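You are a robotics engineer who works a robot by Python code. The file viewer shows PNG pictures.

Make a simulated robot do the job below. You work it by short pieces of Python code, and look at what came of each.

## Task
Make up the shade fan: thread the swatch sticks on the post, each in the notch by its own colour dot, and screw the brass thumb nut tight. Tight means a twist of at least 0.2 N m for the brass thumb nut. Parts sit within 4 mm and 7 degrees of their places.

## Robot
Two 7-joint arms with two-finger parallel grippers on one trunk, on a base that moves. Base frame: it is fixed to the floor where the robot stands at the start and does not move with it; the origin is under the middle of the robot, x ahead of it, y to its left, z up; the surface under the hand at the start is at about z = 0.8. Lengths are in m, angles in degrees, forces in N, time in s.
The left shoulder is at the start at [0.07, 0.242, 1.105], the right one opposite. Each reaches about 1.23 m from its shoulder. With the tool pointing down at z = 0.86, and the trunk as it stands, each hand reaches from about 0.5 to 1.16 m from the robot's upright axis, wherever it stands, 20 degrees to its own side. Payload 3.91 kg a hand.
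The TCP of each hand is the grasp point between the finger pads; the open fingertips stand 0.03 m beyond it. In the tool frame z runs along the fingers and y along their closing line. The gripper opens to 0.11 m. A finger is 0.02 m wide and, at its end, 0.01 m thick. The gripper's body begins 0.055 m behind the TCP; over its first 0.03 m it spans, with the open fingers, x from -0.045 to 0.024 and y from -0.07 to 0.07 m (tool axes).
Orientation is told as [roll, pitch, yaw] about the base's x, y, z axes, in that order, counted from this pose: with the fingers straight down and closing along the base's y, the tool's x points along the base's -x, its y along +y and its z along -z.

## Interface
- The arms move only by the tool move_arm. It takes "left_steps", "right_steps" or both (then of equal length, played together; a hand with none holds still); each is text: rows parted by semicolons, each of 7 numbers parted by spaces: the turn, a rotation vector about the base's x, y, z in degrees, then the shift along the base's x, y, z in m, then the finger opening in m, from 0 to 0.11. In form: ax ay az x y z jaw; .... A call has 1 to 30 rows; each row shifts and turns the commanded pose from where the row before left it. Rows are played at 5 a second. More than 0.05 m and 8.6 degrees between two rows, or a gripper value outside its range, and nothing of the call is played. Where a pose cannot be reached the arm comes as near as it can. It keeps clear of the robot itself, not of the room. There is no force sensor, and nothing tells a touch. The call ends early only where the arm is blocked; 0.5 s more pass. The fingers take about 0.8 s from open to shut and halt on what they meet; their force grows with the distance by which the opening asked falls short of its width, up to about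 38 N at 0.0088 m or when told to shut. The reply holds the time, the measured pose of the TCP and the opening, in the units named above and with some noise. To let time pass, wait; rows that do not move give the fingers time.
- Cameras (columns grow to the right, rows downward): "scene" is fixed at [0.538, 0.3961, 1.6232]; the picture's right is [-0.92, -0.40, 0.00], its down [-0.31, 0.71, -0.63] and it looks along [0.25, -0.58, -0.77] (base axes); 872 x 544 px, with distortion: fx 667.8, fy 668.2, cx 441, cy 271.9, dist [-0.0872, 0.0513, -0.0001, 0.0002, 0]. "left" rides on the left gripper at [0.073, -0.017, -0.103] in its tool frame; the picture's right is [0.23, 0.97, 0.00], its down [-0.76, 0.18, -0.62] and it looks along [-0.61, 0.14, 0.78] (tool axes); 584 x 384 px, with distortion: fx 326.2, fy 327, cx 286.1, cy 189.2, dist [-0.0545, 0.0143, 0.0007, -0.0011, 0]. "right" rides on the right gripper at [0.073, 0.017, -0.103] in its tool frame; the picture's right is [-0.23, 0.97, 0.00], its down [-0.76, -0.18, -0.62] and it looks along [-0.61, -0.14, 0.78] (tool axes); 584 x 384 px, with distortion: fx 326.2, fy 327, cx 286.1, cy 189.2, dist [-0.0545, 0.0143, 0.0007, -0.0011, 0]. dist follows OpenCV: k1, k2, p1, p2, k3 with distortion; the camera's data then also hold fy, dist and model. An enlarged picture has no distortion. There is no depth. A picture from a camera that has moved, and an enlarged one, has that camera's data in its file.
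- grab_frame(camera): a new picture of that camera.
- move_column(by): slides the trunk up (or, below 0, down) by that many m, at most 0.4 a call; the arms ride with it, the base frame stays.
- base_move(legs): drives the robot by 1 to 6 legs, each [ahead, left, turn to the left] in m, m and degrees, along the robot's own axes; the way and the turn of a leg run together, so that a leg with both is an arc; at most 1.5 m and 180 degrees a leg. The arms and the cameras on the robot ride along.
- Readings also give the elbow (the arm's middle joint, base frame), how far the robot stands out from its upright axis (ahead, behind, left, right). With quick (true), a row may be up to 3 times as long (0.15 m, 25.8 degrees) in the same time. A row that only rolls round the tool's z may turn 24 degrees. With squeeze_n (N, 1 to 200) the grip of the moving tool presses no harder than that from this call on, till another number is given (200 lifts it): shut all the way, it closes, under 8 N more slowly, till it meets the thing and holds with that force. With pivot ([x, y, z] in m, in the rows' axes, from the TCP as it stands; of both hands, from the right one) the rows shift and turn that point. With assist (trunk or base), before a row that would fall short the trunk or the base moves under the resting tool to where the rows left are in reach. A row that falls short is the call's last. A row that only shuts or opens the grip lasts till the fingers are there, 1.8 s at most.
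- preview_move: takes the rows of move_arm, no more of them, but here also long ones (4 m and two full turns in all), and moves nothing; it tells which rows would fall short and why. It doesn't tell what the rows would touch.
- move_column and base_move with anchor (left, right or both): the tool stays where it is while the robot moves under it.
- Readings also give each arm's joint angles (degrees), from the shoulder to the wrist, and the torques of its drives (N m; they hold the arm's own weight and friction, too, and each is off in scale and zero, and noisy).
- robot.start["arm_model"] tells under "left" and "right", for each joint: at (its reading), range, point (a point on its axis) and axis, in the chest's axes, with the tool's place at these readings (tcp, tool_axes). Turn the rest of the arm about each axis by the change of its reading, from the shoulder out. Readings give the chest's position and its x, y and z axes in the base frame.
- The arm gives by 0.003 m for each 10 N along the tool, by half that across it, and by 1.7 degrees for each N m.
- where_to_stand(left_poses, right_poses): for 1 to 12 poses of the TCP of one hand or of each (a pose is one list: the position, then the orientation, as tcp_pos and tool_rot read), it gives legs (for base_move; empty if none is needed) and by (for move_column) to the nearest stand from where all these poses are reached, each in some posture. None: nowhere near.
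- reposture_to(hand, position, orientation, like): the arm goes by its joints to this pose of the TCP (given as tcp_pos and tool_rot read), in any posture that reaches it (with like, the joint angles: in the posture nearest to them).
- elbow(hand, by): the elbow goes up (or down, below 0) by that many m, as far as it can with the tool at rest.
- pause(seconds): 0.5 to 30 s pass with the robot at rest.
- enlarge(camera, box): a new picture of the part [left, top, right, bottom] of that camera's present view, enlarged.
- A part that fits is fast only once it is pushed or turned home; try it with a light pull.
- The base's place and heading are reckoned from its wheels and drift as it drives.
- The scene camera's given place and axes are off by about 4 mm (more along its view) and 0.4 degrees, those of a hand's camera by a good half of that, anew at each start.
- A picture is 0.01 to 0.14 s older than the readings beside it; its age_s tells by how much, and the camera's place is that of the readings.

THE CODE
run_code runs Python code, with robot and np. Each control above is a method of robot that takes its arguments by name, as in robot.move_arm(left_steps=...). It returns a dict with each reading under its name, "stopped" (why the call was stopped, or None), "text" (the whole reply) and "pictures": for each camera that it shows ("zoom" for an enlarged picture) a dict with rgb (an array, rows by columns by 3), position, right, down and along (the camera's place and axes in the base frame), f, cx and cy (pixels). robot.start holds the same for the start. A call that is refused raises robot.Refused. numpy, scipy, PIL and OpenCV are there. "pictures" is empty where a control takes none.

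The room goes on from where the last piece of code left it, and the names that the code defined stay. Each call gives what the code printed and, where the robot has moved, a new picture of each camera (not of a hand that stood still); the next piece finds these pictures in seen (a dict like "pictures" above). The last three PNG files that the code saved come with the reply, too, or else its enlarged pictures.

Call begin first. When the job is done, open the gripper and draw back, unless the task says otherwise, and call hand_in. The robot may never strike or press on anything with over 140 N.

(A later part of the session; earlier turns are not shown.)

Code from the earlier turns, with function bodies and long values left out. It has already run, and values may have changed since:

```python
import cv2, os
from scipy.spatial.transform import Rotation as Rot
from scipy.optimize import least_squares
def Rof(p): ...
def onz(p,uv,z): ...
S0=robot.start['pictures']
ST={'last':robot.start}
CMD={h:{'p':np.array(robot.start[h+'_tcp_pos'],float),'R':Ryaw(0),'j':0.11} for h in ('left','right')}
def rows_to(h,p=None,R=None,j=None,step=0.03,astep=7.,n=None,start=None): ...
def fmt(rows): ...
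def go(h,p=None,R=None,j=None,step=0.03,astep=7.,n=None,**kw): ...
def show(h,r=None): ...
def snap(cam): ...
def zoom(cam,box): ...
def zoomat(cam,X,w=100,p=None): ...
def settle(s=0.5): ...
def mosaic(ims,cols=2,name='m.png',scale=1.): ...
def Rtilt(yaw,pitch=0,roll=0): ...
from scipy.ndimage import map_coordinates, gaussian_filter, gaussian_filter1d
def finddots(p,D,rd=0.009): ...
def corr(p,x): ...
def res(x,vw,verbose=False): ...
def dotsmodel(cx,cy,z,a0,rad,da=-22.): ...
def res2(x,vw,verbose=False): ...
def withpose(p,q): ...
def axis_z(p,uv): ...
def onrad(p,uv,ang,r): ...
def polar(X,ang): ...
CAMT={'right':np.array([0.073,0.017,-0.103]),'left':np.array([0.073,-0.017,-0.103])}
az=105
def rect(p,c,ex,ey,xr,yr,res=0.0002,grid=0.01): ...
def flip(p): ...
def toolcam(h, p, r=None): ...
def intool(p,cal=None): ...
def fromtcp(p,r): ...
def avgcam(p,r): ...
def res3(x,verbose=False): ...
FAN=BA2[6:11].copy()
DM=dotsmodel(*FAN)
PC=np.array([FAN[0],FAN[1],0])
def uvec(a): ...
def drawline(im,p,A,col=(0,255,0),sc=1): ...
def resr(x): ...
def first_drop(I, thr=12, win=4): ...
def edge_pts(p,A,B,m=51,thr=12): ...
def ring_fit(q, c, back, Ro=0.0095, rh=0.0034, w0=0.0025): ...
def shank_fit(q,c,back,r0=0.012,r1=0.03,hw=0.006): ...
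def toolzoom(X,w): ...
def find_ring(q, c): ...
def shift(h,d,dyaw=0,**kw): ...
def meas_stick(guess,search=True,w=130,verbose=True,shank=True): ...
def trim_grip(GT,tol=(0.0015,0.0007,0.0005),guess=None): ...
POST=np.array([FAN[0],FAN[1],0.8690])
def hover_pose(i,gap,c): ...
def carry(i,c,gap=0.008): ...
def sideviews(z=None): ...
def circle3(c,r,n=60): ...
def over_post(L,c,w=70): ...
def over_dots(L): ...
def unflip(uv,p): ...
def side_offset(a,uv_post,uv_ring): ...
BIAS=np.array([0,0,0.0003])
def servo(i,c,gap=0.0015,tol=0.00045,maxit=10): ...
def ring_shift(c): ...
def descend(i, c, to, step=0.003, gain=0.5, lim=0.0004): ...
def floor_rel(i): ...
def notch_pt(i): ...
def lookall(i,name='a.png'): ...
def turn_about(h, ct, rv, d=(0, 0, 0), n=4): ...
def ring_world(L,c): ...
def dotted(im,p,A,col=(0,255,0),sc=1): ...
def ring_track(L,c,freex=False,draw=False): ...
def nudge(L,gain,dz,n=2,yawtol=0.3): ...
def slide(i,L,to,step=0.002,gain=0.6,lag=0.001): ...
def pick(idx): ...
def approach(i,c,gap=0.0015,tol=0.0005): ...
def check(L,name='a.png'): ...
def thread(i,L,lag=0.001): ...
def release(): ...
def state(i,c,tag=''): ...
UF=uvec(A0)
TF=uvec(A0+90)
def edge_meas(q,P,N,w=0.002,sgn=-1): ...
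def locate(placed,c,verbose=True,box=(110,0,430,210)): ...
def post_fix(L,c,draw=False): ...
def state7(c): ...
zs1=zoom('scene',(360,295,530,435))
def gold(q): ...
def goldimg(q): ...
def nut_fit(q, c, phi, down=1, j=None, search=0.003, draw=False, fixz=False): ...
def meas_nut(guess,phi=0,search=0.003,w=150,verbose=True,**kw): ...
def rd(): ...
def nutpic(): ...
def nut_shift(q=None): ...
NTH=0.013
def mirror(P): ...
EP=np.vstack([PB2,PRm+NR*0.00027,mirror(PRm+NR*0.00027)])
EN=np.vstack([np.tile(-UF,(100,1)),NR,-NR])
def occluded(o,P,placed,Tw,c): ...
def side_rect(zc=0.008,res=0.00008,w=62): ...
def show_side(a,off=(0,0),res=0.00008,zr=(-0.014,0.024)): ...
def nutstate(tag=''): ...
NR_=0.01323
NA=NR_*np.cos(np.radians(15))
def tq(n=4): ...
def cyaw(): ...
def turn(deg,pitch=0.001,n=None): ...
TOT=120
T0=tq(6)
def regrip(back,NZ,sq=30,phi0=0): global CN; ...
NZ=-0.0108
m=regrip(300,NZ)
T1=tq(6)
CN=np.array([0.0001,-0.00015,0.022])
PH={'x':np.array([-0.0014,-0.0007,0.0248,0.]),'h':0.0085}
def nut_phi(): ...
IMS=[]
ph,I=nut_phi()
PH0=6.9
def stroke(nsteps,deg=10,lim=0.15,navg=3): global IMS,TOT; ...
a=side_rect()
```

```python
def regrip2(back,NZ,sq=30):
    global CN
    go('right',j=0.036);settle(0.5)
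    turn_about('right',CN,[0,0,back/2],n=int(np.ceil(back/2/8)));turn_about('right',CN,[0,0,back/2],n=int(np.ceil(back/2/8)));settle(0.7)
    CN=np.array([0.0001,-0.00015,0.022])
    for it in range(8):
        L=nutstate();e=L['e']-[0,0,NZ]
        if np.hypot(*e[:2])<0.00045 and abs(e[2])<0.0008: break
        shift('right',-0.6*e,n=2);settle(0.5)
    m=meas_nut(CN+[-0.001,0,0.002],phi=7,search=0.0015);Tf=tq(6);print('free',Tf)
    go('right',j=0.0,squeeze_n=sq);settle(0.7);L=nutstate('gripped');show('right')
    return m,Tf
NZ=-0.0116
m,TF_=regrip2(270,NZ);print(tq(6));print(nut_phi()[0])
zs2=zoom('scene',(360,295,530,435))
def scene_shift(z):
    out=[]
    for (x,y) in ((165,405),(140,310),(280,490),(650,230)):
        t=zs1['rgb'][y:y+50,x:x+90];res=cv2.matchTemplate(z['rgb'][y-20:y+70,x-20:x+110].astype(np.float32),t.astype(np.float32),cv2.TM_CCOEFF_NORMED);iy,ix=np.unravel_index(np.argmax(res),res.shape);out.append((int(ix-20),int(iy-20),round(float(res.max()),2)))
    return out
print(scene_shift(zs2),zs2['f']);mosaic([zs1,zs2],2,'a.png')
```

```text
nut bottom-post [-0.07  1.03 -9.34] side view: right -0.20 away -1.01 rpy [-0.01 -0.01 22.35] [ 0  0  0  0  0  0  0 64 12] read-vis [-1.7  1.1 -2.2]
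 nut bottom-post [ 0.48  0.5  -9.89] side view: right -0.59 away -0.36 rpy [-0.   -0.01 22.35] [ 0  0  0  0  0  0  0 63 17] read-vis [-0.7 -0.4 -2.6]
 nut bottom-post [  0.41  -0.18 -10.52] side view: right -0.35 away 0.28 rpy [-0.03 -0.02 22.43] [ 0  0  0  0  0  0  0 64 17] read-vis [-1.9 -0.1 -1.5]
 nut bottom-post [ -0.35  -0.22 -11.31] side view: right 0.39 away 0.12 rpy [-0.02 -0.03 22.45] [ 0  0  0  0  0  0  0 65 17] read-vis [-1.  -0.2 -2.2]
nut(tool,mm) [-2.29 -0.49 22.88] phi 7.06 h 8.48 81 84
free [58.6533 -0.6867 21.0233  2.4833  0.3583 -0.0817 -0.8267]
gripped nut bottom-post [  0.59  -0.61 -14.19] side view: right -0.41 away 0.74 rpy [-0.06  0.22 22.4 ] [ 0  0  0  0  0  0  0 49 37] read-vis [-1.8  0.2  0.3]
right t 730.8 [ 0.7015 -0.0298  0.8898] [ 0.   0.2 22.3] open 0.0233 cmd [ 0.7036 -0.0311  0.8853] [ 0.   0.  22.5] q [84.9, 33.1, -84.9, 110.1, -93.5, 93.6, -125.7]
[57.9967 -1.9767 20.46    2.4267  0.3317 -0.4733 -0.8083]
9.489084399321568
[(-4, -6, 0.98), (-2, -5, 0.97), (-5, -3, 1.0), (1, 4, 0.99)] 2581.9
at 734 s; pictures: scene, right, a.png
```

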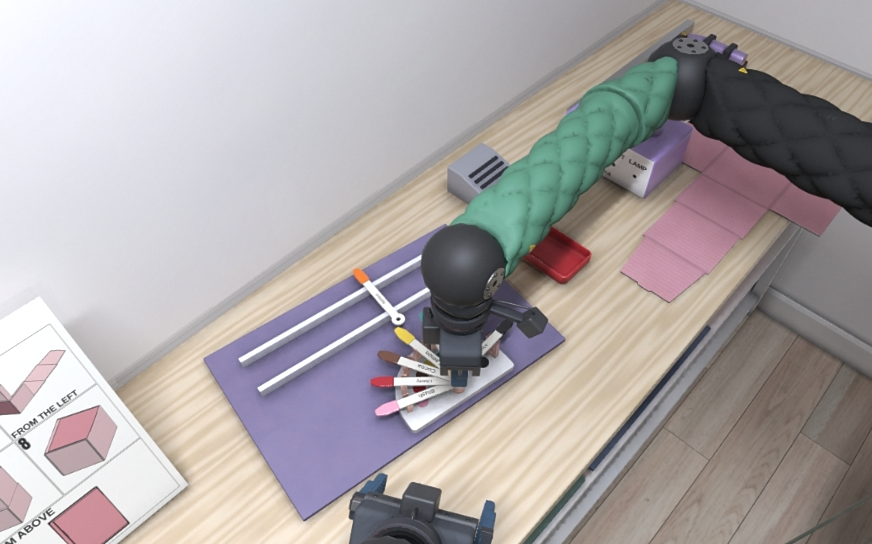

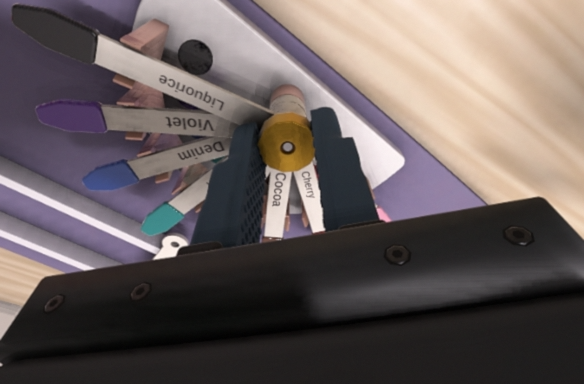

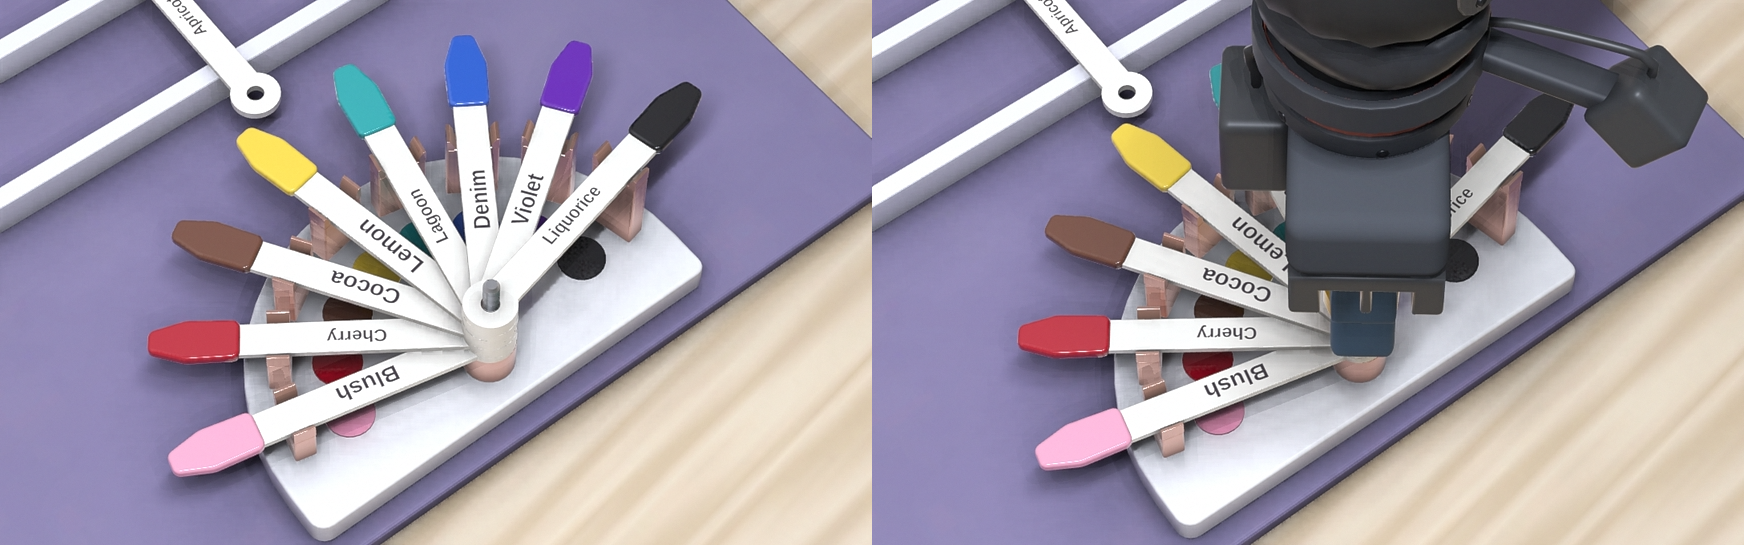

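```python
go('right',j=0.036);settle(0.5);shift('right',[0,0,0.003],n=2);settle(0.5)
PATCH=[((165,405),0.8365),((140,310),0.8395),((280,490),0.819),((650,230),0.819),((170,215),0.8425),((225,125),0.8455)]
def base_motion(z=None,verbose=True):
    z=z or zoom('scene',(360,295,530,435));A=[];B=[]
    for (x,y),h in PATCH:
        t=zs1['rgb'][y:y+50,x:x+90].astype(np.float32);M=30;y0=max(y-M,0);sub=z['rgb'][y0:y+50+M,x-M:x+90+M].astype(np.float32)
        res=cv2.matchTemplate(sub,t,cv2.TM_CCOEFF_NORMED);iy,ix=np.unravel_index(np.argmax(res),res.shape)
        if res.max()<0.93 or not(0<ix<res.shape[1]-1 and 0<iy<res.shape[0]-1): continue
        sx=0.5*(res[iy,ix-1]-res[iy,ix+1])/(res[iy,ix-1]-2*res[iy,ix]+res[iy,ix+1]);sy=0.5*(res[iy-1,ix]-res[iy+1,ix])/(res[iy-1,ix]-2*res[iy,ix]+res[iy+1,ix])
        c_=np.array([x+45,y+25.]);A.append(onz(zs1,c_,h));B.append(onz(zs1,c_+[ix+sx-M,iy+sy+y0-y],h))
    if len(A)<2: return None
    A,B=np.array(A),np.array(B);O=onz(zs1,(491,284),0.869)
    def f(x):
        R=Rot.from_euler('z',x[2],degrees=True).as_matrix();return (((A-O)@R.T+O+[x[0],x[1],0])-B)[:,:2].ravel()
    s=least_squares(f,[0,0,0],x_scale=[1e-3,1e-3,1])
    if verbose: print('base moved (mm, deg)',(s.x*[1e3,1e3,1]).round(2),'n',len(A),'res %.2f'%(np.abs(s.fun).max()*1e3))
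    return s.x
bm=base_motion()
OLD=dict(FAN=FAN.copy(),POST=POST.copy(),EP=EP.copy(),EN=EN.copy(),PC=PC.copy())
def set_base(bm):
    global FAN,POST,EP,EN,PC,DM,UF,TF
    R=Rot.from_euler('z',bm[2],degrees=True).as_matrix();d=np.array([bm[0],bm[1],0])
    FAN=OLD['FAN']+[bm[0],bm[1],0,bm[2],0];POST=OLD['POST']+d;PC=OLD['PC']+d;EP=(OLD['EP']-OLD['PC'])@R.T+PC;EN=OLD['EN']@R.T;DM=dotsmodel(*FAN);UF=uvec(FAN[3]-77);TF=uvec(FAN[3]+13)
set_base(bm);L=nutstate()
RP=Rtilt(-110,-50,0)
CP=PC+[0,0,FAN[2]-0.0004]-0.014*UF+0.066*TF
pP=CP-RP@np.array([0.01,0,0.03]);print(CP,pP,'cam',pP+RP@CAMT['left'])
w1=np.array([0.71,0.17,0.93]);w2=pP+0.05*uvec(70)+[0,0,0.045];w3=pP+[0,0,0.012]
r1_,c1_=rows_to('left',w1,RP,j=0.0);r2_,c2_=rows_to('left',w2,RP,start=c1_);r3_,c3_=rows_to('left',pP,RP,start=c2_)
print(robot.preview_move(left_steps=fmt(r1_+r2_+r3_))['text'])
```

```text
base moved (mm, deg) [ 0.58  0.24 -1.21] n 6 res 0.20
 nut bottom-post [ -1.09  -0.81 -11.03] side view: right 1.27 away 0.50 rpy [-0.13 -0.07 22.42] [ 0  0  0  0  0  0  0 59 63] read-vis [-0.7 -0.4 -0.2]
[0.7244 0.0346 0.8195] [0.7301 0.0502 0.8464] cam [0.7571 0.1743 0.8567]
every row is in reach
at 736 s; pictures: scene, right, 2406_zoom.png, 2407_zoom.png
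```

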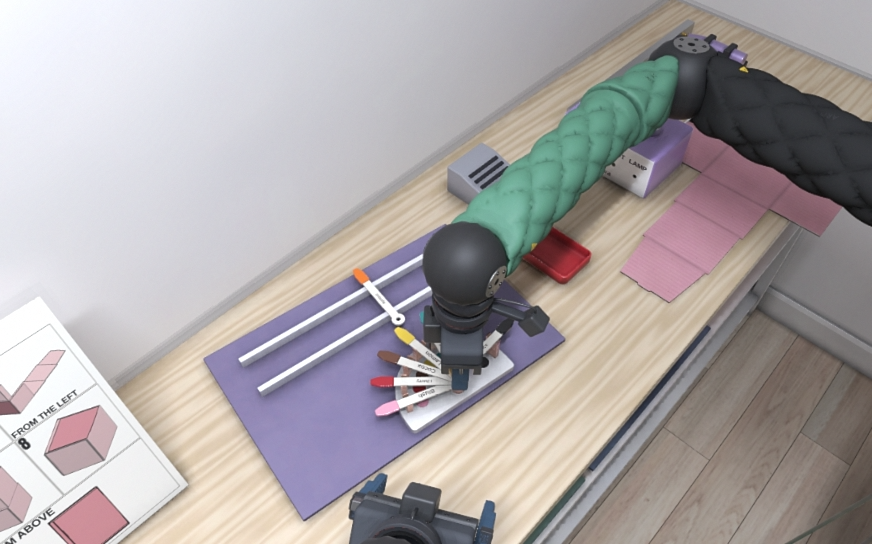

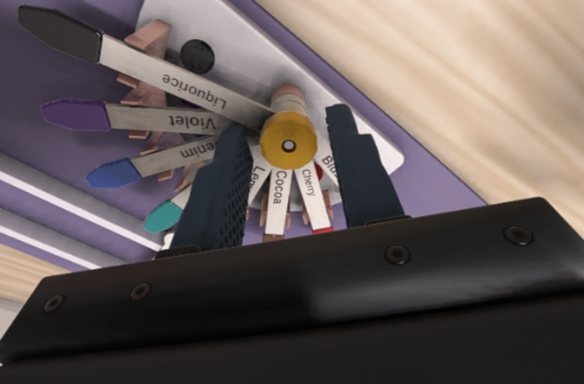

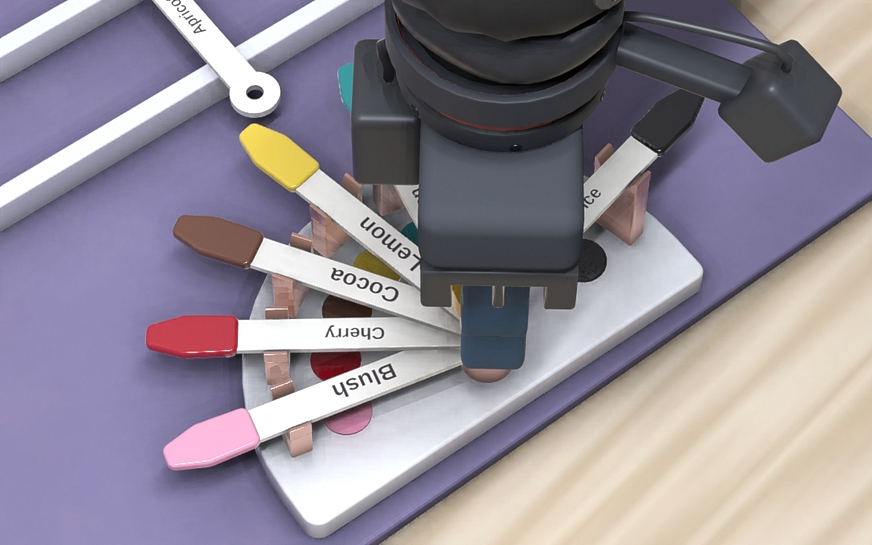

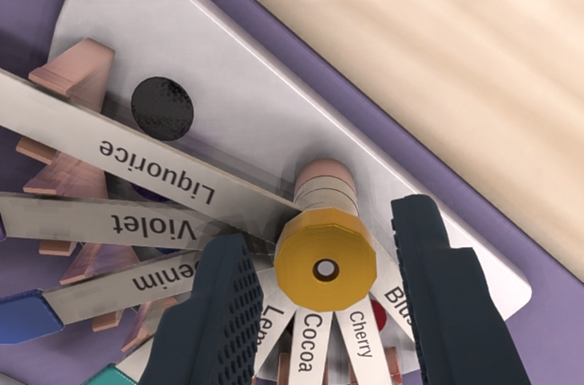

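```python
print(onz(S0['scene'],(187,485),0.805),onz(S0['left'],(380,25),0.82))
go('right',j=0.046)
go('left',w1,RP,j=0.0,step=0.015,astep=4);go('left',w2,RP,step=0.012);r=settle(0.7);show('left');print(r['left_elbow']);show('right')
```

```text
[0.9617 0.2324 0.805 ] [0.8464 0.3292 0.82  ]
left t 741.6 [0.7459 0.0979 0.8903] [  -0.2  -50.3 -109.7] open 0.0002 cmd [0.7472 0.0972 0.8914] [   0.  -50. -110.] q [54.9, 39.6, -50.0, 101.1, 108.7, -82.3, -57.6]
[0.4414, 0.563, 0.8723]
right t 741.6 [ 0.7023 -0.0293  0.8922] [-0.1 -0.1 22.3] open 0.0463 cmd [ 0.7036 -0.0311  0.8883] [ 0.   0.  22.5] q [84.7, 33.1, -85.1, 110.4, -94.1, 93.4, -125.4]
at 742 s; pictures: scene, right, left
```

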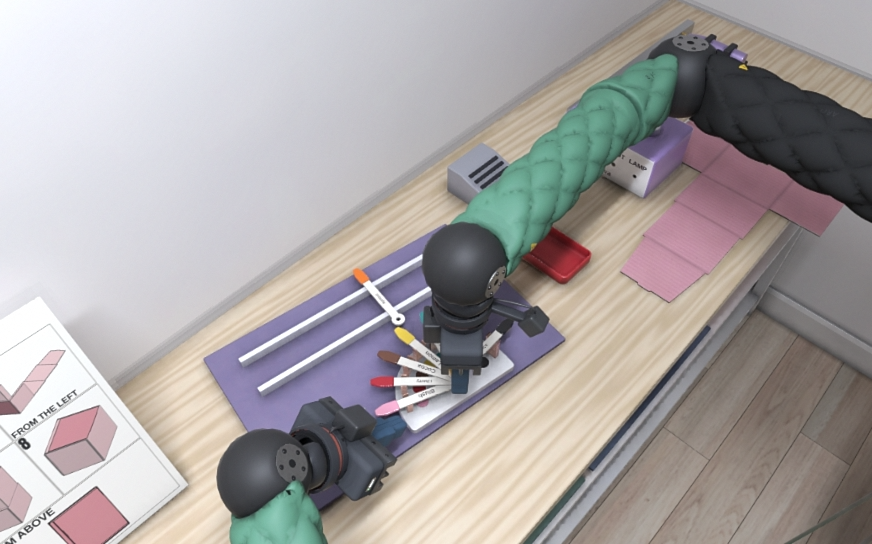

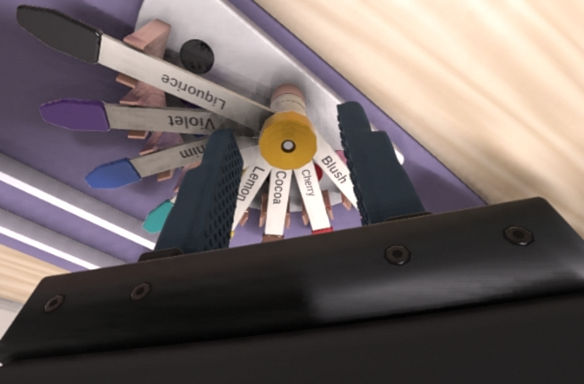

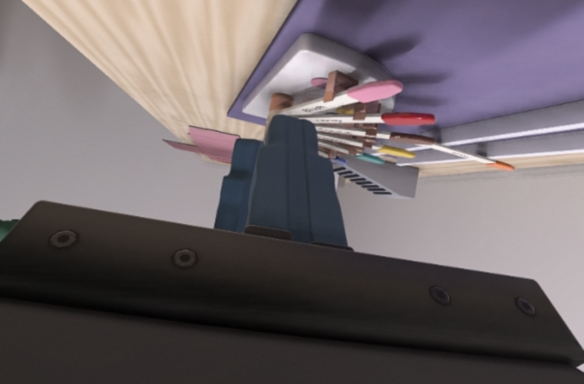

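```python
r=robot.elbow(hand='left',by=0.09);ST['last']=r;print(r['stopped'],r['left_elbow'],r['left_tcp_pos'])
go('left',pP+0.012*uvec(70)-0.003*UF+[0,0,0.022],RP,step=0.008);go('left',pP-0.002*UF+[0,0,0.009],RP,step=0.005);r=settle(0.7);show('left');print(r['left_elbow'])
zs=zoomat('scene',CP,100);zl=zoom('left',(200,40,400,172))
mosaic([zs,flip(zl)],2,'a.png')
```

```text
None [0.4505, 0.5989, 0.9571] [0.7458, 0.0982, 0.8903]
left t 746.2 [0.7273 0.0518 0.8556] [  -0.2  -50.3 -109.7] open 0.0002 cmd [0.7283 0.0512 0.8554] [   0.  -50. -110.] q [65.0, 42.2, -69.4, 102.6, 114.4, -68.0, -60.0]
[0.462, 0.581, 0.9387]
at 746 s; pictures: scene, left, a.png
```

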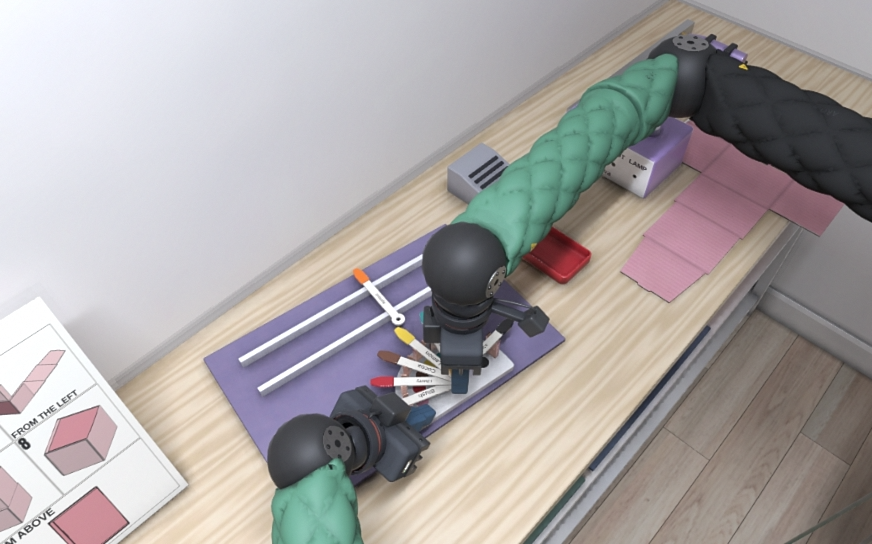

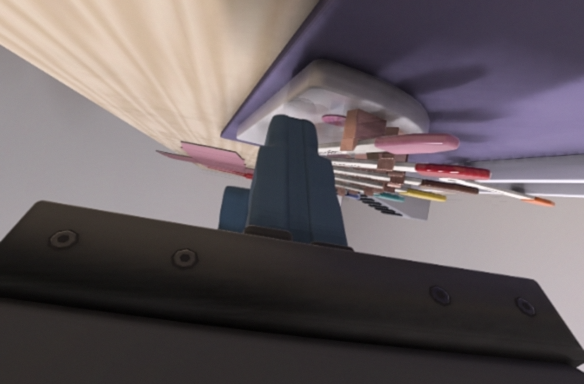

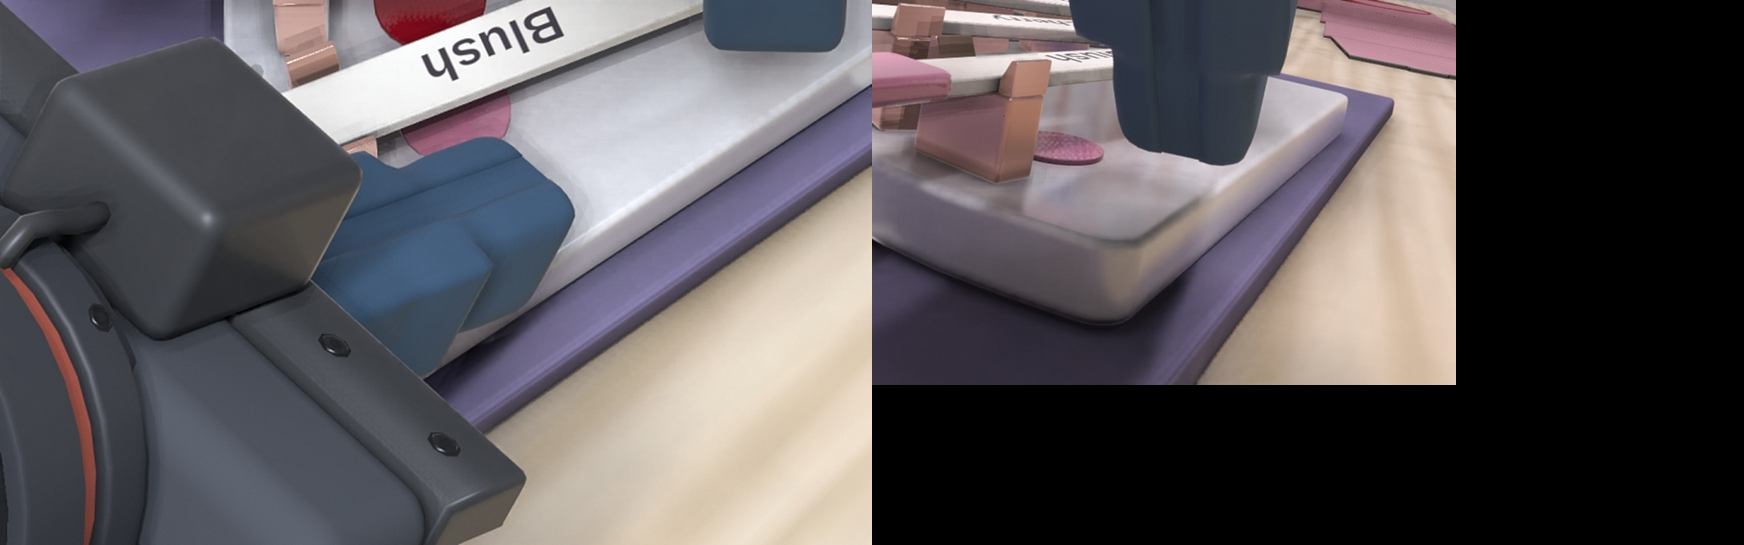

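```python
def tqh(h,n=3):
    return np.mean([settle(0.5)[h+'_joint torques'] for k in range(n)],0)
def jac(h):
    r=ST['last'];am=robot.start['arm_model'][h];q=np.radians(np.array(r[h+'_joint angles'])-am['at']);R=np.eye(3);t=np.zeros(3);ax=[];pt=[]
    for k in range(7):
        a=R@np.array(am['axis'][k]);p=R@np.array(am['point'][k])+t;ax.append(a);pt.append(p);Rk=Rot.from_rotvec(a/np.linalg.norm(a)*q[k]).as_matrix();R=Rk@R;t=Rk@(t-p)+p
    tcp=R@np.array(am['tcp'])+t;C=np.array(r['chest axes']).T
    return np.array([np.r_[C@np.cross(a,tcp-p),C@a] for a,p in zip(ax,pt)]).T,C@tcp+r['chest position']
def force(h,dT):
    J,_=jac(h);w=np.array([1,1,1,1.3,3,3,3]);return np.linalg.lstsq(J[:3].T*w[:,None],dT*w,rcond=None)[0]
print(jac('left')[1],jac('right')[1])
shift('left',0.004*UF+[0,0,-0.003],n=3);TL0=tqh('left',5);z0=ST['last']['left_tcp_pos'][2]-CMD['left']['p'][2];print(TL0,z0)
for k in range(9):
    shift('left',[0,0,-0.0015],n=2);T_=tqh('left',2);F=force('left',T_-TL0);r=ST['last']
    print('cmd z %.4f'%CMD['left']['p'][2],r['left_tcp_pos'],r['left_tool_rot'],'lag %.1f'%((r['left_tcp_pos'][2]-CMD['left']['p'][2]-z0)*1e3),'F on plate',F.round(1))
    if F[2]<-14: break
zs=zoomat('scene',CP,100);zl=zoom('left',(200,40,400,172));base_motion()
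mosaic([zs,flip(zl)],2,'a.png')
```

```text
[0.7187 0.0522 0.8633] [ 0.6919 -0.0279  0.8998]
[49.026 10.77  18.218  4.82   0.564  0.412 -0.02 ] -0.0003343713936413417
cmd z 0.8509 [0.7312, 0.05, 0.8516] [-0.2, -50.3, -109.7] lag 1.0 F on plate [-0.8 -1.1 -1.4]
cmd z 0.8494 [0.7329, 0.0493, 0.849] [-0.2, -50.3, -109.7] lag -0.1 F on plate [ 1.5 -0.3 -0.9]
cmd z 0.8479 [0.733, 0.0497, 0.8484] [-0.2, -50.3, -109.7] lag 0.8 F on plate [-0.4 -1.   0.6]
cmd z 0.8464 [0.7321, 0.0492, 0.8462] [-0.2, -50.4, -109.7] lag 0.1 F on plate [ 0.2 -0.2 -3.2]
cmd z 0.8449 [0.7326, 0.0495, 0.847] [0.0, -50.5, -109.8] lag 2.4 F on plate [-0.7  1.8 -8.2]
cmd z 0.8434 [0.732, 0.0505, 0.8467] [-0.1, -50.7, -109.8] lag 3.6 F on plate [ -1.3   0.6 -14.6]
base moved (mm, deg) [ 0.66  0.3  -1.26] n 4 res 0.18
at 759 s; pictures: scene, left, a.png
```

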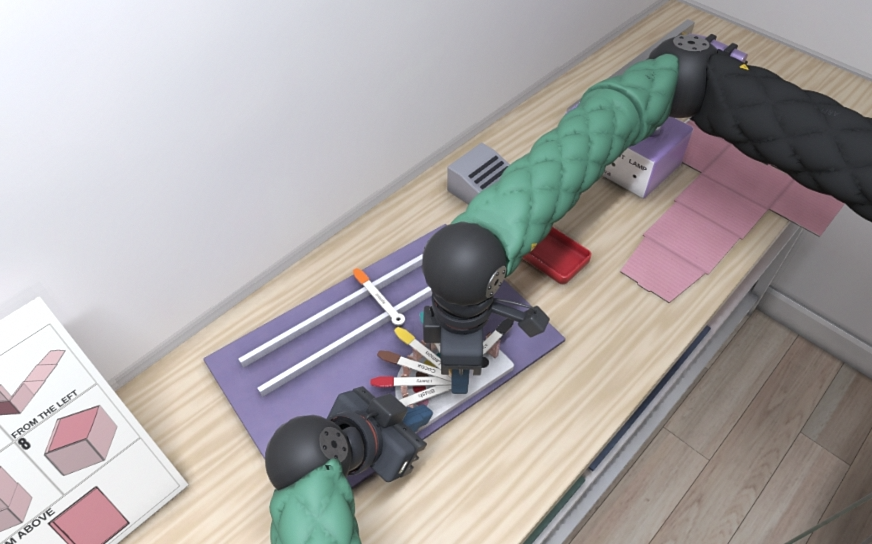

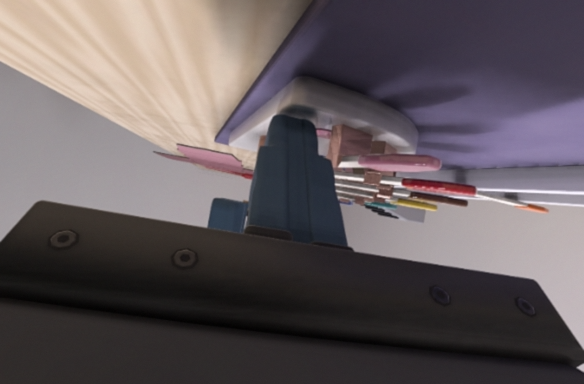

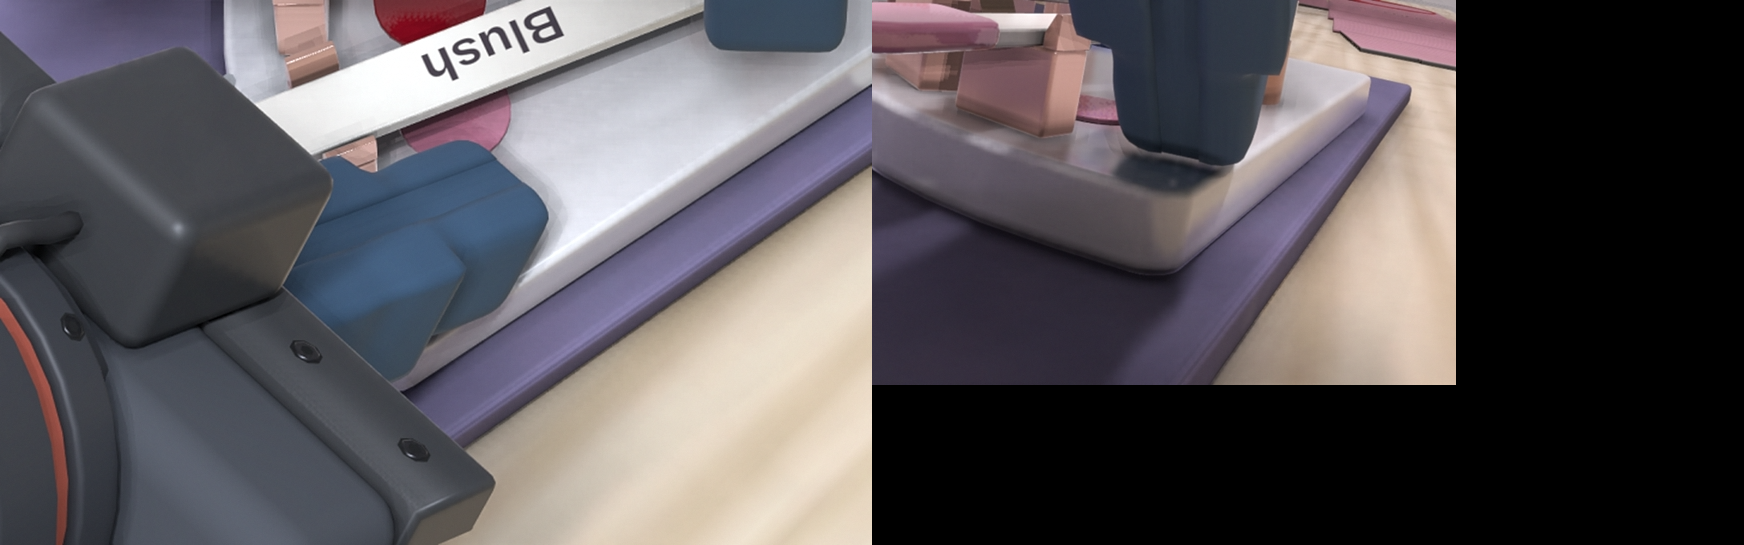

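```python
go('right',j=0.036);settle(0.5)
for it in range(8):
    L=nutstate();e=L['e']-[0,0,NZ]
    if np.hypot(*e[:2])<0.00045 and abs(e[2])<0.0008: break
    shift('right',-0.6*e,n=2);settle(0.5)
m=meas_nut(CN+[-0.001,0,0.002],phi=7,search=0.0015);TR0=tq(12);print('free',TR0)
go('right',j=0.0,squeeze_n=30);settle(0.7);L=nutstate('gripped');show('right')
shift('right',[0,0,-0.001],n=1)
PH['x']=np.array([-0.0014,-0.0007,0.0248,0.]);nut_phi();PH0=nut_phi()[0];print('phi',PH0)
HIST=[]
def tstep(deg,navg=3):
    global TOT
    if deg: turn(-deg);TOT+=deg
    Ts=[];Tl=[]
    for k in range(navg): r=settle(0.5);Ts.append(r['right_joint torques']);Tl.append(r['left_joint torques'])
    T_=np.mean(Ts,0);ph,I=nut_phi();IMS.append(I);b=base_motion(verbose=False);t7=T_[6]-TR0[6]
    HIST.append((TOT,t7,ph,b))
    print('total',TOT,'cmd %.1f'%cyaw(),'yaw',r['right_tool_rot'][2],'tau7 %+.2f'%t7,'Fr',force('right',T_-TR0).round(1),'Fl',force('left',np.mean(Tl,0)-TL0).round(1),'open',r['right_opening'],'phi %.1f'%ph,'base',None if b is None else (b*[1e3,1e3,1]).round(2))
    return t7,ph,b
for k in range(12):
    t7,ph,b=tstep(8 if k else 0)
    if abs(t7)>0.14 or abs(ph-PH0)>4 or (b is not None and abs(b[2]-bm[2])>0.8): break
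mosaic([IMS[-2],IMS[-1]],2,'a.png')
```

```text
nut bottom-post [ -1.37  -0.2  -10.47] side view: right 1.38 away -0.17 rpy [-0.11 -0.03 22.38] [ 0  0  0  0  0  0  0 65 52] read-vis [ 0.5  0.4 -1. ]
 nut bottom-post [  0.09  -0.7  -10.67] side view: right 0.09 away 0.70 rpy [-0.1   0.06 22.34] [ 0  0  0  0  0  0  0 64 54] read-vis [-1.2  0.2 -0.9]
 nut bottom-post [  0.11  -0.71 -10.7 ] side view: right 0.08 away 0.72 rpy [-0.1   0.06 22.34] [ 0  0  0  0  0  0  0 64 54] read-vis [-1.2  0.3 -0.9]
 nut bottom-post [  0.53   0.89 -11.99] side view: right -0.74 away -0.72 rpy [-0.1  -0.02 22.37] [ 0  0  0  0  0  0  0 63 54] read-vis [-0.9 -0.  -1.4]
 nut bottom-post [  0.04  -0.2  -11.3 ] side view: right 0.01 away 0.21 rpy [-0.11 -0.01 22.37] [ 0  0  0  0  0  0  0 63 52] read-vis [-0.9  0.5 -1. ]
nut(tool,mm) [-1.36 -0.12 24.04] phi 7.04 h 8.50 80 84
free [58.7667 -0.7833 20.8367  2.4708  0.3658 -0.0917 -0.8442]
gripped nut bottom-post [  0.04   0.23 -11.85] side view: right -0.10 away -0.21 rpy [-0.18  0.14 22.37] [ 0  0  0  0  0  0  0 64 73] read-vis [-0.5  1.1 -0.6]
right t 772.5 [ 0.7027 -0.0277  0.8912] [-0.2  0.2 22.3] open 0.0231 cmd [ 0.704  -0.0306  0.8868] [ 0.   0.  22.5] q [84.5, 32.9, -85.2, 109.9, -94.1, 93.4, -125.6]
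phi 7.186829718865714
total 900 cmd 22.5 yaw 22.3 tau7 -0.01 Fr [-1.9 -2.3 -3.2] Fl [ -1.3   1.  -13.3] open 0.0231 phi 7.0 base [ 0.59  0.21 -1.23]
total 908 cmd 14.5 yaw 14.5 tau7 +0.06 Fr [-5.8 -3.9 -0.8] Fl [ -1.6   1.8 -12.9] open 0.0231 phi 7.1 base [ 0.43  0.22 -1.27]
total 916 cmd 6.5 yaw 6.1 tau7 +0.02 Fr [-3.9 -0.6 -4.1] Fl [ -0.4   0.7 -13.7] open 0.0231 phi 7.0 base [ 0.36  0.12 -1.27]
total 924 cmd -1.5 yaw -1.7 tau7 +0.04 Fr [-4.3 -0.9 -1.4] Fl [ -0.6   3.  -12.6] open 0.0231 phi 7.2 base [ 0.25  0.05 -1.22]
total 932 cmd -9.5 yaw -9.7 tau7 +0.10 Fr [-4.8 -0.8 -1.4] Fl [ -0.3   1.1 -13.1] open 0.0231 phi 7.2 base [ 0.22 -0.05 -1.39]
total 940 cmd -17.5 yaw -17.8 tau7 +0.11 Fr [-4.6 -2.1  1. ] Fl [ -1.5   2.6 -12.4] open 0.0231 phi 7.3 base [ 0.17 -0.12 -1.45]
total 948 cmd -25.5 yaw -25.5 tau7 +0.04 Fr [-3.8 -1.2 -0.7] Fl [ -0.4   1.1 -13.8] open 0.0231 phi 7.1 base [-0.1   0.72 -1.98]
total 956 cmd -33.5 yaw -33.5 tau7 +0.04 Fr [-2.2 -2.9 -0.3] Fl [  0.6   0.7 -13.7] open 0.0231 phi 7.0 base [-0.04  0.29 -1.85]
total 964 cmd -41.5 yaw -41.9 tau7 +0.05 Fr [-2.  -2.9  0.1] Fl [ -0.5   1.  -13.1] open 0.0231 phi 6.9 base [ 0.01 -0.27 -1.6 ]
total 972 cmd -49.5 yaw -49.7 tau7 +0.09 Fr [-2.6 -3.  -3.7] Fl [ -1.9   0.8 -14.3] open 0.0231 phi 7.1 base [-0.04 -0.36 -1.58]
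total 980 cmd -57.5 yaw -57.7 tau7 -0.00 Fr [ 1.5 -1.6 -0.6] Fl [ -2.3   0.4 -12.6] open 0.0231 phi 6.9 base [ 0.03 -0.43 -1.61]
total 988 cmd -65.5 yaw -65.7 tau7 +0.02 Fr [ 1.3 -1.9 -0.1] Fl [ -0.7   2.9 -11.6] open 0.0231 phi 7.2 base [ 0.05 -0.41 -1.62]
at 799 s; pictures: scene, right, a.png
```

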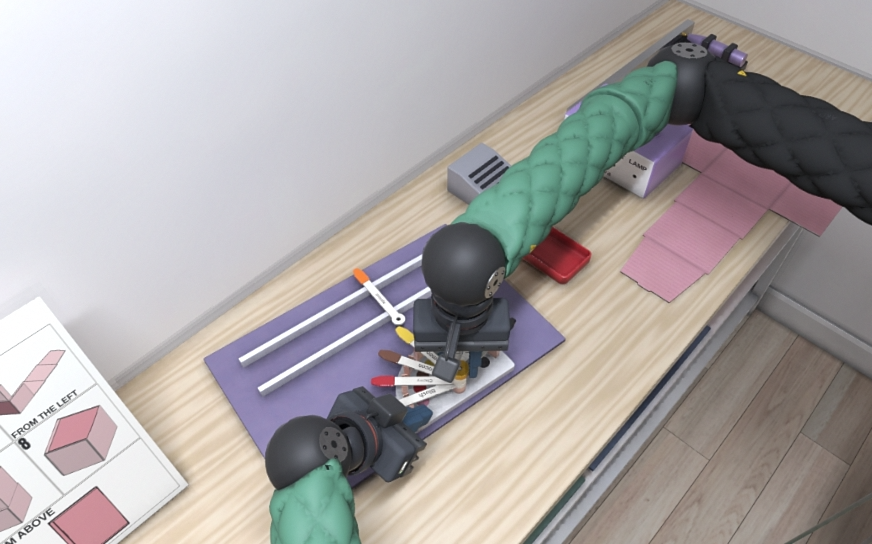

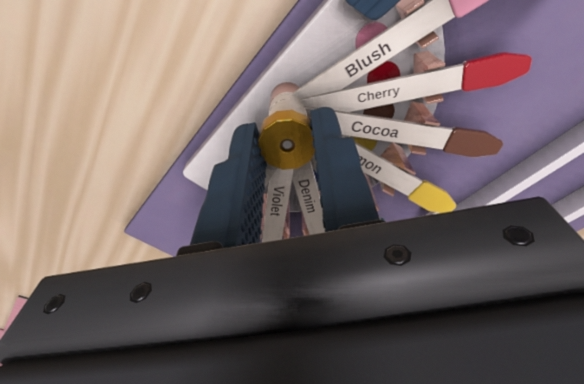

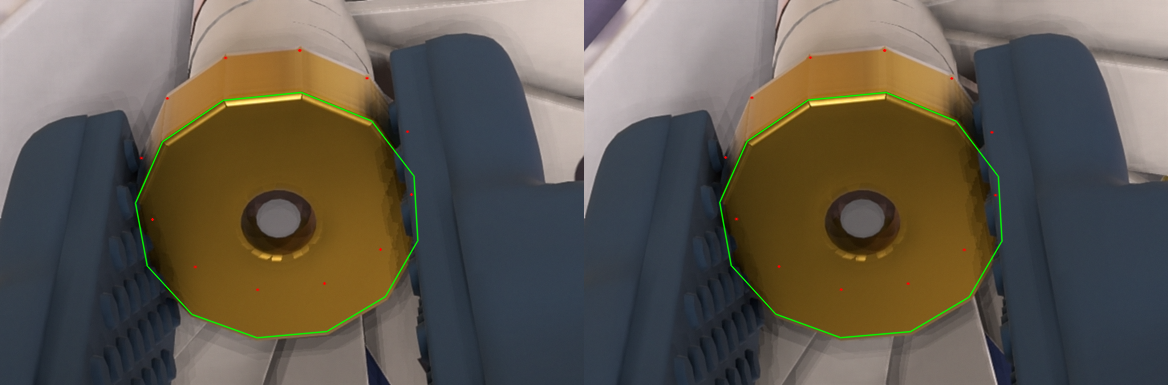

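```python
shift('left',[0,0,-0.0012],n=2);shift('right',[0,0,-0.0007],n=1)
bprev=HIST[-1][3]
for k in range(14):
    t7,ph,b=tstep(8)
    if abs(t7)>0.15 or abs(ph-PH0)>4 or (b is not None and abs(b[2]-bprev[2])>1.0): break
zl=zoom('left',(180,70,400,215))
mosaic([IMS[-1],flip(zl)],2,'a.png')
```

```text
total 996 cmd -73.5 yaw -73.7 tau7 -0.04 Fr [ 1.6 -1.9 -3.9] Fl [ -1.6   1.7 -16.1] open 0.0231 phi 7.2 base [ 0.   -0.28 -1.74]
total 1004 cmd -81.5 yaw -81.7 tau7 +0.03 Fr [ 4.9 -0.3 -7. ] Fl [ -0.6   0.6 -15. ] open 0.0231 phi 7.0 base [ 0.18 -0.28 -1.74]
total 1012 cmd -89.5 yaw -89.7 tau7 +0.05 Fr [ 0.5  0.3 -4. ] Fl [ -1.9   2.9 -15.1] open 0.0231 phi 6.9 base [ 0.21 -0.32 -1.67]
total 1020 cmd -97.5 yaw -97.7 tau7 +0.06 Fr [-3.  -1.3 -3.9] Fl [ -1.8   2.3 -14.8] open 0.0231 phi 6.9 base None
total 1028 cmd -105.5 yaw -105.8 tau7 +0.02 Fr [-0.1  0.1 -3.6] Fl [ -0.5   2.2 -15.4] open 0.0231 phi 7.0 base None
total 1036 cmd -113.5 yaw -113.7 tau7 +0.05 Fr [ 0.4  0.2 -3.6] Fl [ -1.3   1.8 -15.1] open 0.0231 phi 7.0 base None
total 1044 cmd -121.5 yaw -121.6 tau7 +0.08 Fr [-0.5 -0.2 -3.4] Fl [ -0.6   0.9 -16.4] open 0.0231 phi 7.2 base [ 0.1  -0.2  -1.86]
total 1052 cmd -129.5 yaw -129.7 tau7 +0.08 Fr [-0.5  0.1 -4. ] Fl [ -1.6   0.6 -15.3] open 0.0231 phi 7.0 base [ 0.29 -0.66 -1.59]
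total 1060 cmd -137.5 yaw -137.7 tau7 +0.13 Fr [ 2.5  0.8 -2.1] Fl [ -1.1   0.5 -15.9] open 0.0231 phi 7.3 base [ 0.39 -0.59 -1.64]
total 1068 cmd -145.5 yaw -145.8 tau7 -0.07 Fr [-0.8  0.1 -0.6] Fl [ -1.3   1.7 -15.5] open 0.0231 phi 7.4 base [ 0.34 -0.6  -1.66]
total 1076 cmd -153.5 yaw -154.0 tau7 +0.02 Fr [ 1.  -1.9 -3.1] Fl [ -0.7   0.4 -16. ] open 0.0231 phi 7.2 base [ 0.42 -0.61 -1.66]
total 1084 cmd -161.5 yaw -161.5 tau7 +0.03 Fr [ 0.9 -1.5 -2.7] Fl [ -0.2   2.1 -15.9] open 0.0231 phi 7.2 base [ 0.44 -0.63 -1.66]
total 1092 cmd -169.5 yaw -169.7 tau7 +0.01 Fr [ 0.1  0.  -3.4] Fl [ -1.3   2.4 -15.8] open 0.0231 phi 7.3 base [ 0.45 -0.63 -1.67]
total 1100 cmd -177.5 yaw -177.5 tau7 +0.11 Fr [ 0.5 -3.  -1.8] Fl [ -0.7   2.1 -15.6] open 0.0231 phi 7.3 base [ 0.46 -0.7  -1.66]
at 831 s; pictures: scene, right, a.png
```

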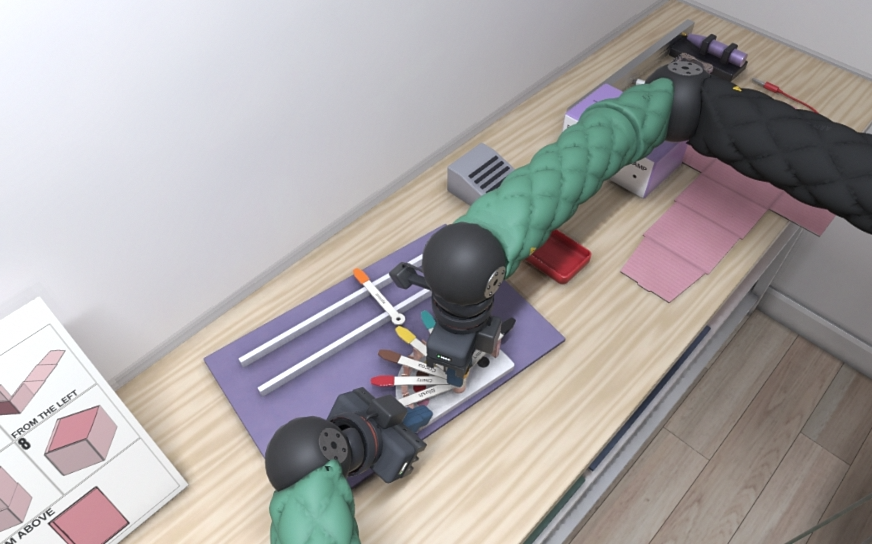

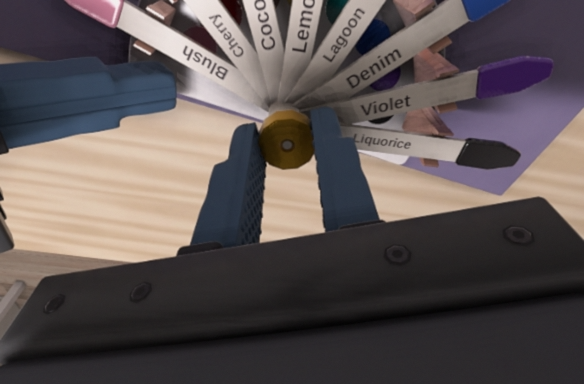

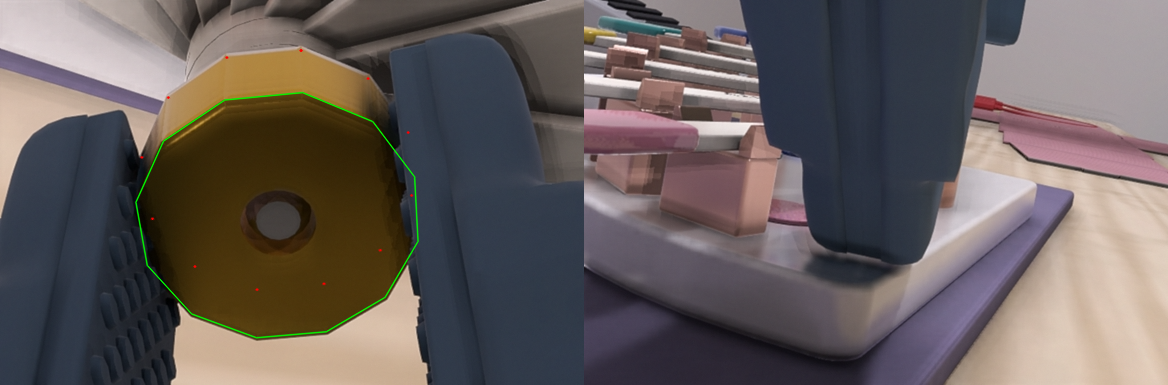

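```python
bprev=HIST[-1][3]
for k in range(10):
    t7,ph,b=tstep(8,navg=4)
    if abs(t7)>0.15 or abs(ph-PH0)>4 or (b is not None and abs(b[2]-bprev[2])>1.0): break
zs=zoomat('scene',POST-[0,0,0.008],50)
mosaic([IMS[-1],zs],2,'a.png')
```

```text
total 1108 cmd 174.5 yaw 174.3 tau7 +0.07 Fr [-0.5  0.2 -2.9] Fl [ -2.    2.9 -15.4] open 0.0231 phi 7.2 base [ 0.47 -0.66 -1.68]
total 1116 cmd 166.5 yaw 166.5 tau7 +0.02 Fr [-1.1 -0.3 -0.5] Fl [ -1.1   1.2 -16.4] open 0.0231 phi 7.2 base [ 0.48 -0.63 -1.69]
total 1124 cmd 158.5 yaw 158.3 tau7 +0.00 Fr [-1.4  0.3 -0.4] Fl [ -1.4   1.2 -15.2] open 0.0231 phi 7.2 base [ 0.46 -0.62 -1.69]
total 1132 cmd 150.5 yaw 150.2 tau7 +0.10 Fr [-1.9  0.2 -0.3] Fl [ -1.6   0.9 -15.7] open 0.0231 phi 7.2 base [ 0.46 -0.55 -1.67]
total 1140 cmd 142.5 yaw 142.3 tau7 +0.03 Fr [-1.5  0.1 -1.2] Fl [ -0.8   1.1 -16.2] open 0.0231 phi 7.2 base [ 0.43 -0.5  -1.65]
total 1148 cmd 134.5 yaw 134.5 tau7 +0.04 Fr [-1.6  0.2 -3.5] Fl [ -0.9   2.  -15.6] open 0.0231 phi 7.7 base [ 0.4  -0.47 -1.66]
total 1156 cmd 126.5 yaw 126.3 tau7 +0.03 Fr [-4.7 -2.1 -0.8] Fl [ -0.5   0.6 -15.9] open 0.0231 phi 7.7 base [ 0.28 -0.59 -1.67]
total 1164 cmd 118.5 yaw 118.2 tau7 +0.02 Fr [-0.7 -2.5 -3.7] Fl [ -0.6   0.6 -15.4] open 0.0231 phi 8.1 base [ 0.29 -0.49 -1.75]
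total 1172 cmd 110.5 yaw 110.3 tau7 +0.04 Fr [-4.1 -4.3 -1.3] Fl [ -1.2   1.1 -15.3] open 0.0231 phi 7.2 base [ 0.18 -0.56 -1.69]
total 1180 cmd 102.5 yaw 102.2 tau7 +0.02 Fr [-0.3 -2.5 -0.6] Fl [ -1.    0.4 -16.6] open 0.0231 phi 7.2 base [ 0.08 -0.22 -1.87]
at 859 s; pictures: scene, right, a.png
```

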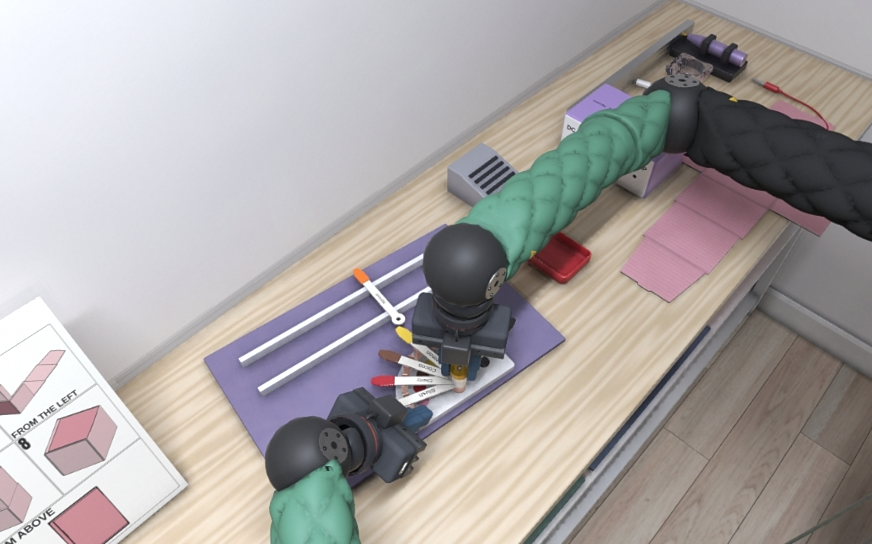

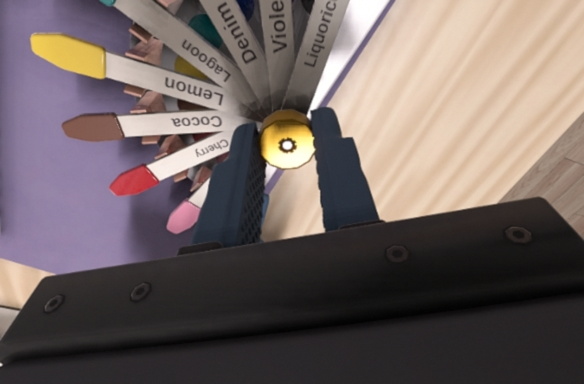

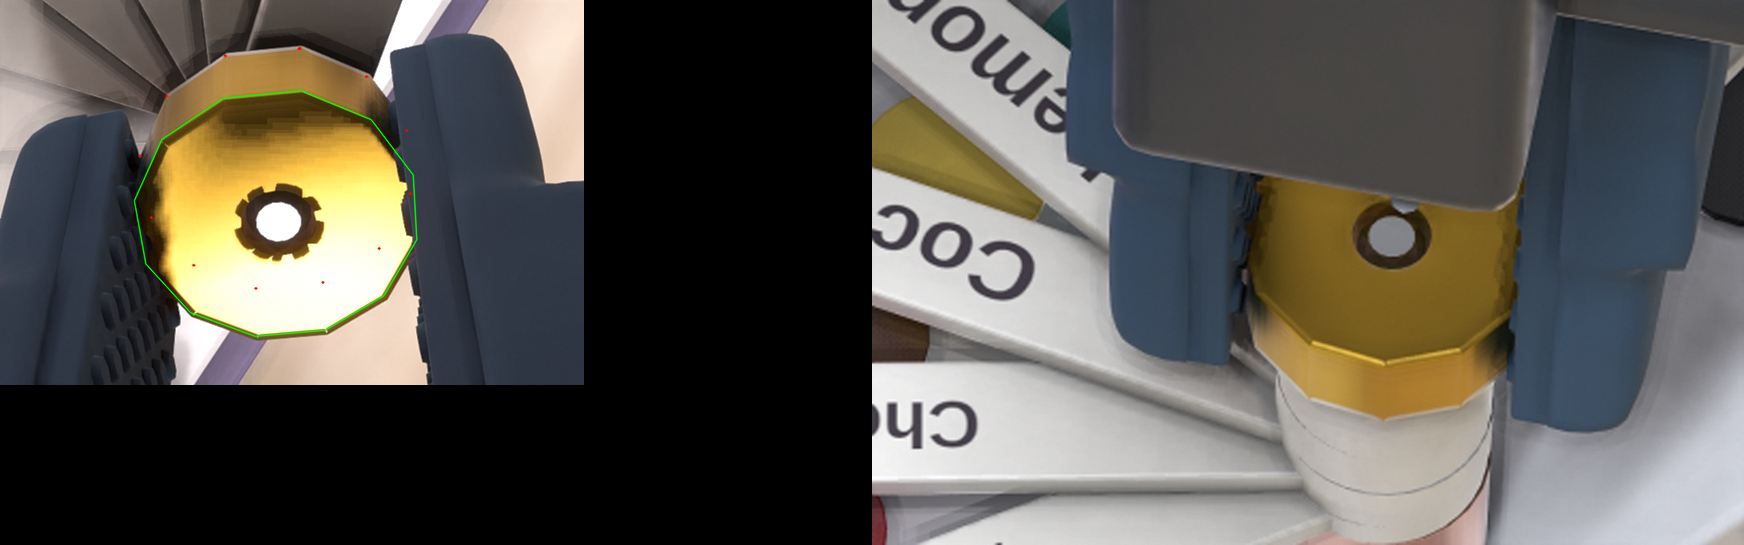

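```python
go('right',j=0.046);settle(0.5)
PRESS=dict(CMD['left'])
shift('left',[0,0,0.012],step=0.004);go('left',w2,RP,step=0.012)
go('left',[0.70,0.17,0.925],RP,j=0.11,step=0.02)
RL2=Rtilt(az-180-6,-50,0);camL2=POST+np.array([0.29*np.cos(np.radians(az)),0.29*np.sin(np.radians(az)),0.018]);pL2=camL2-RL2@CAMT['left'];print(pL2,pL2+RL2@[0.01,0,0.03])
go('left',pL2+[0,0,0.03],RL2,step=0.02,astep=5);go('left',pL2,RL2,step=0.01);r=settle(0.8);show('left');print(r['left_elbow'])
base_motion()
fl=snap('left');a=zoomat('left',POST-[0,0,0.010],66,fl);b=zoomat('left',POST-[0,0,0.025],120,fl)
mosaic([show_side(a,res=0.00005,zr=(-0.022,0.006)),flip(b)],2,'a.png')
```

```text
[0.6645 0.1291 0.8767] [0.6671 0.1128 0.8498]
left t 867.7 [0.666  0.1305 0.8757] [  0.2 -50.1 -81.1] open 0.11 cmd [0.6645 0.1291 0.8767] [  0. -50. -81.] q [63.8, 58.8, -70.6, 121.7, 98.0, -47.6, -28.8]
[0.3549, 0.685, 0.9776]
base moved (mm, deg) [ 0.03 -0.69 -1.52] n 4 res 0.45
at 868 s; pictures: scene, right, left, a.png
```

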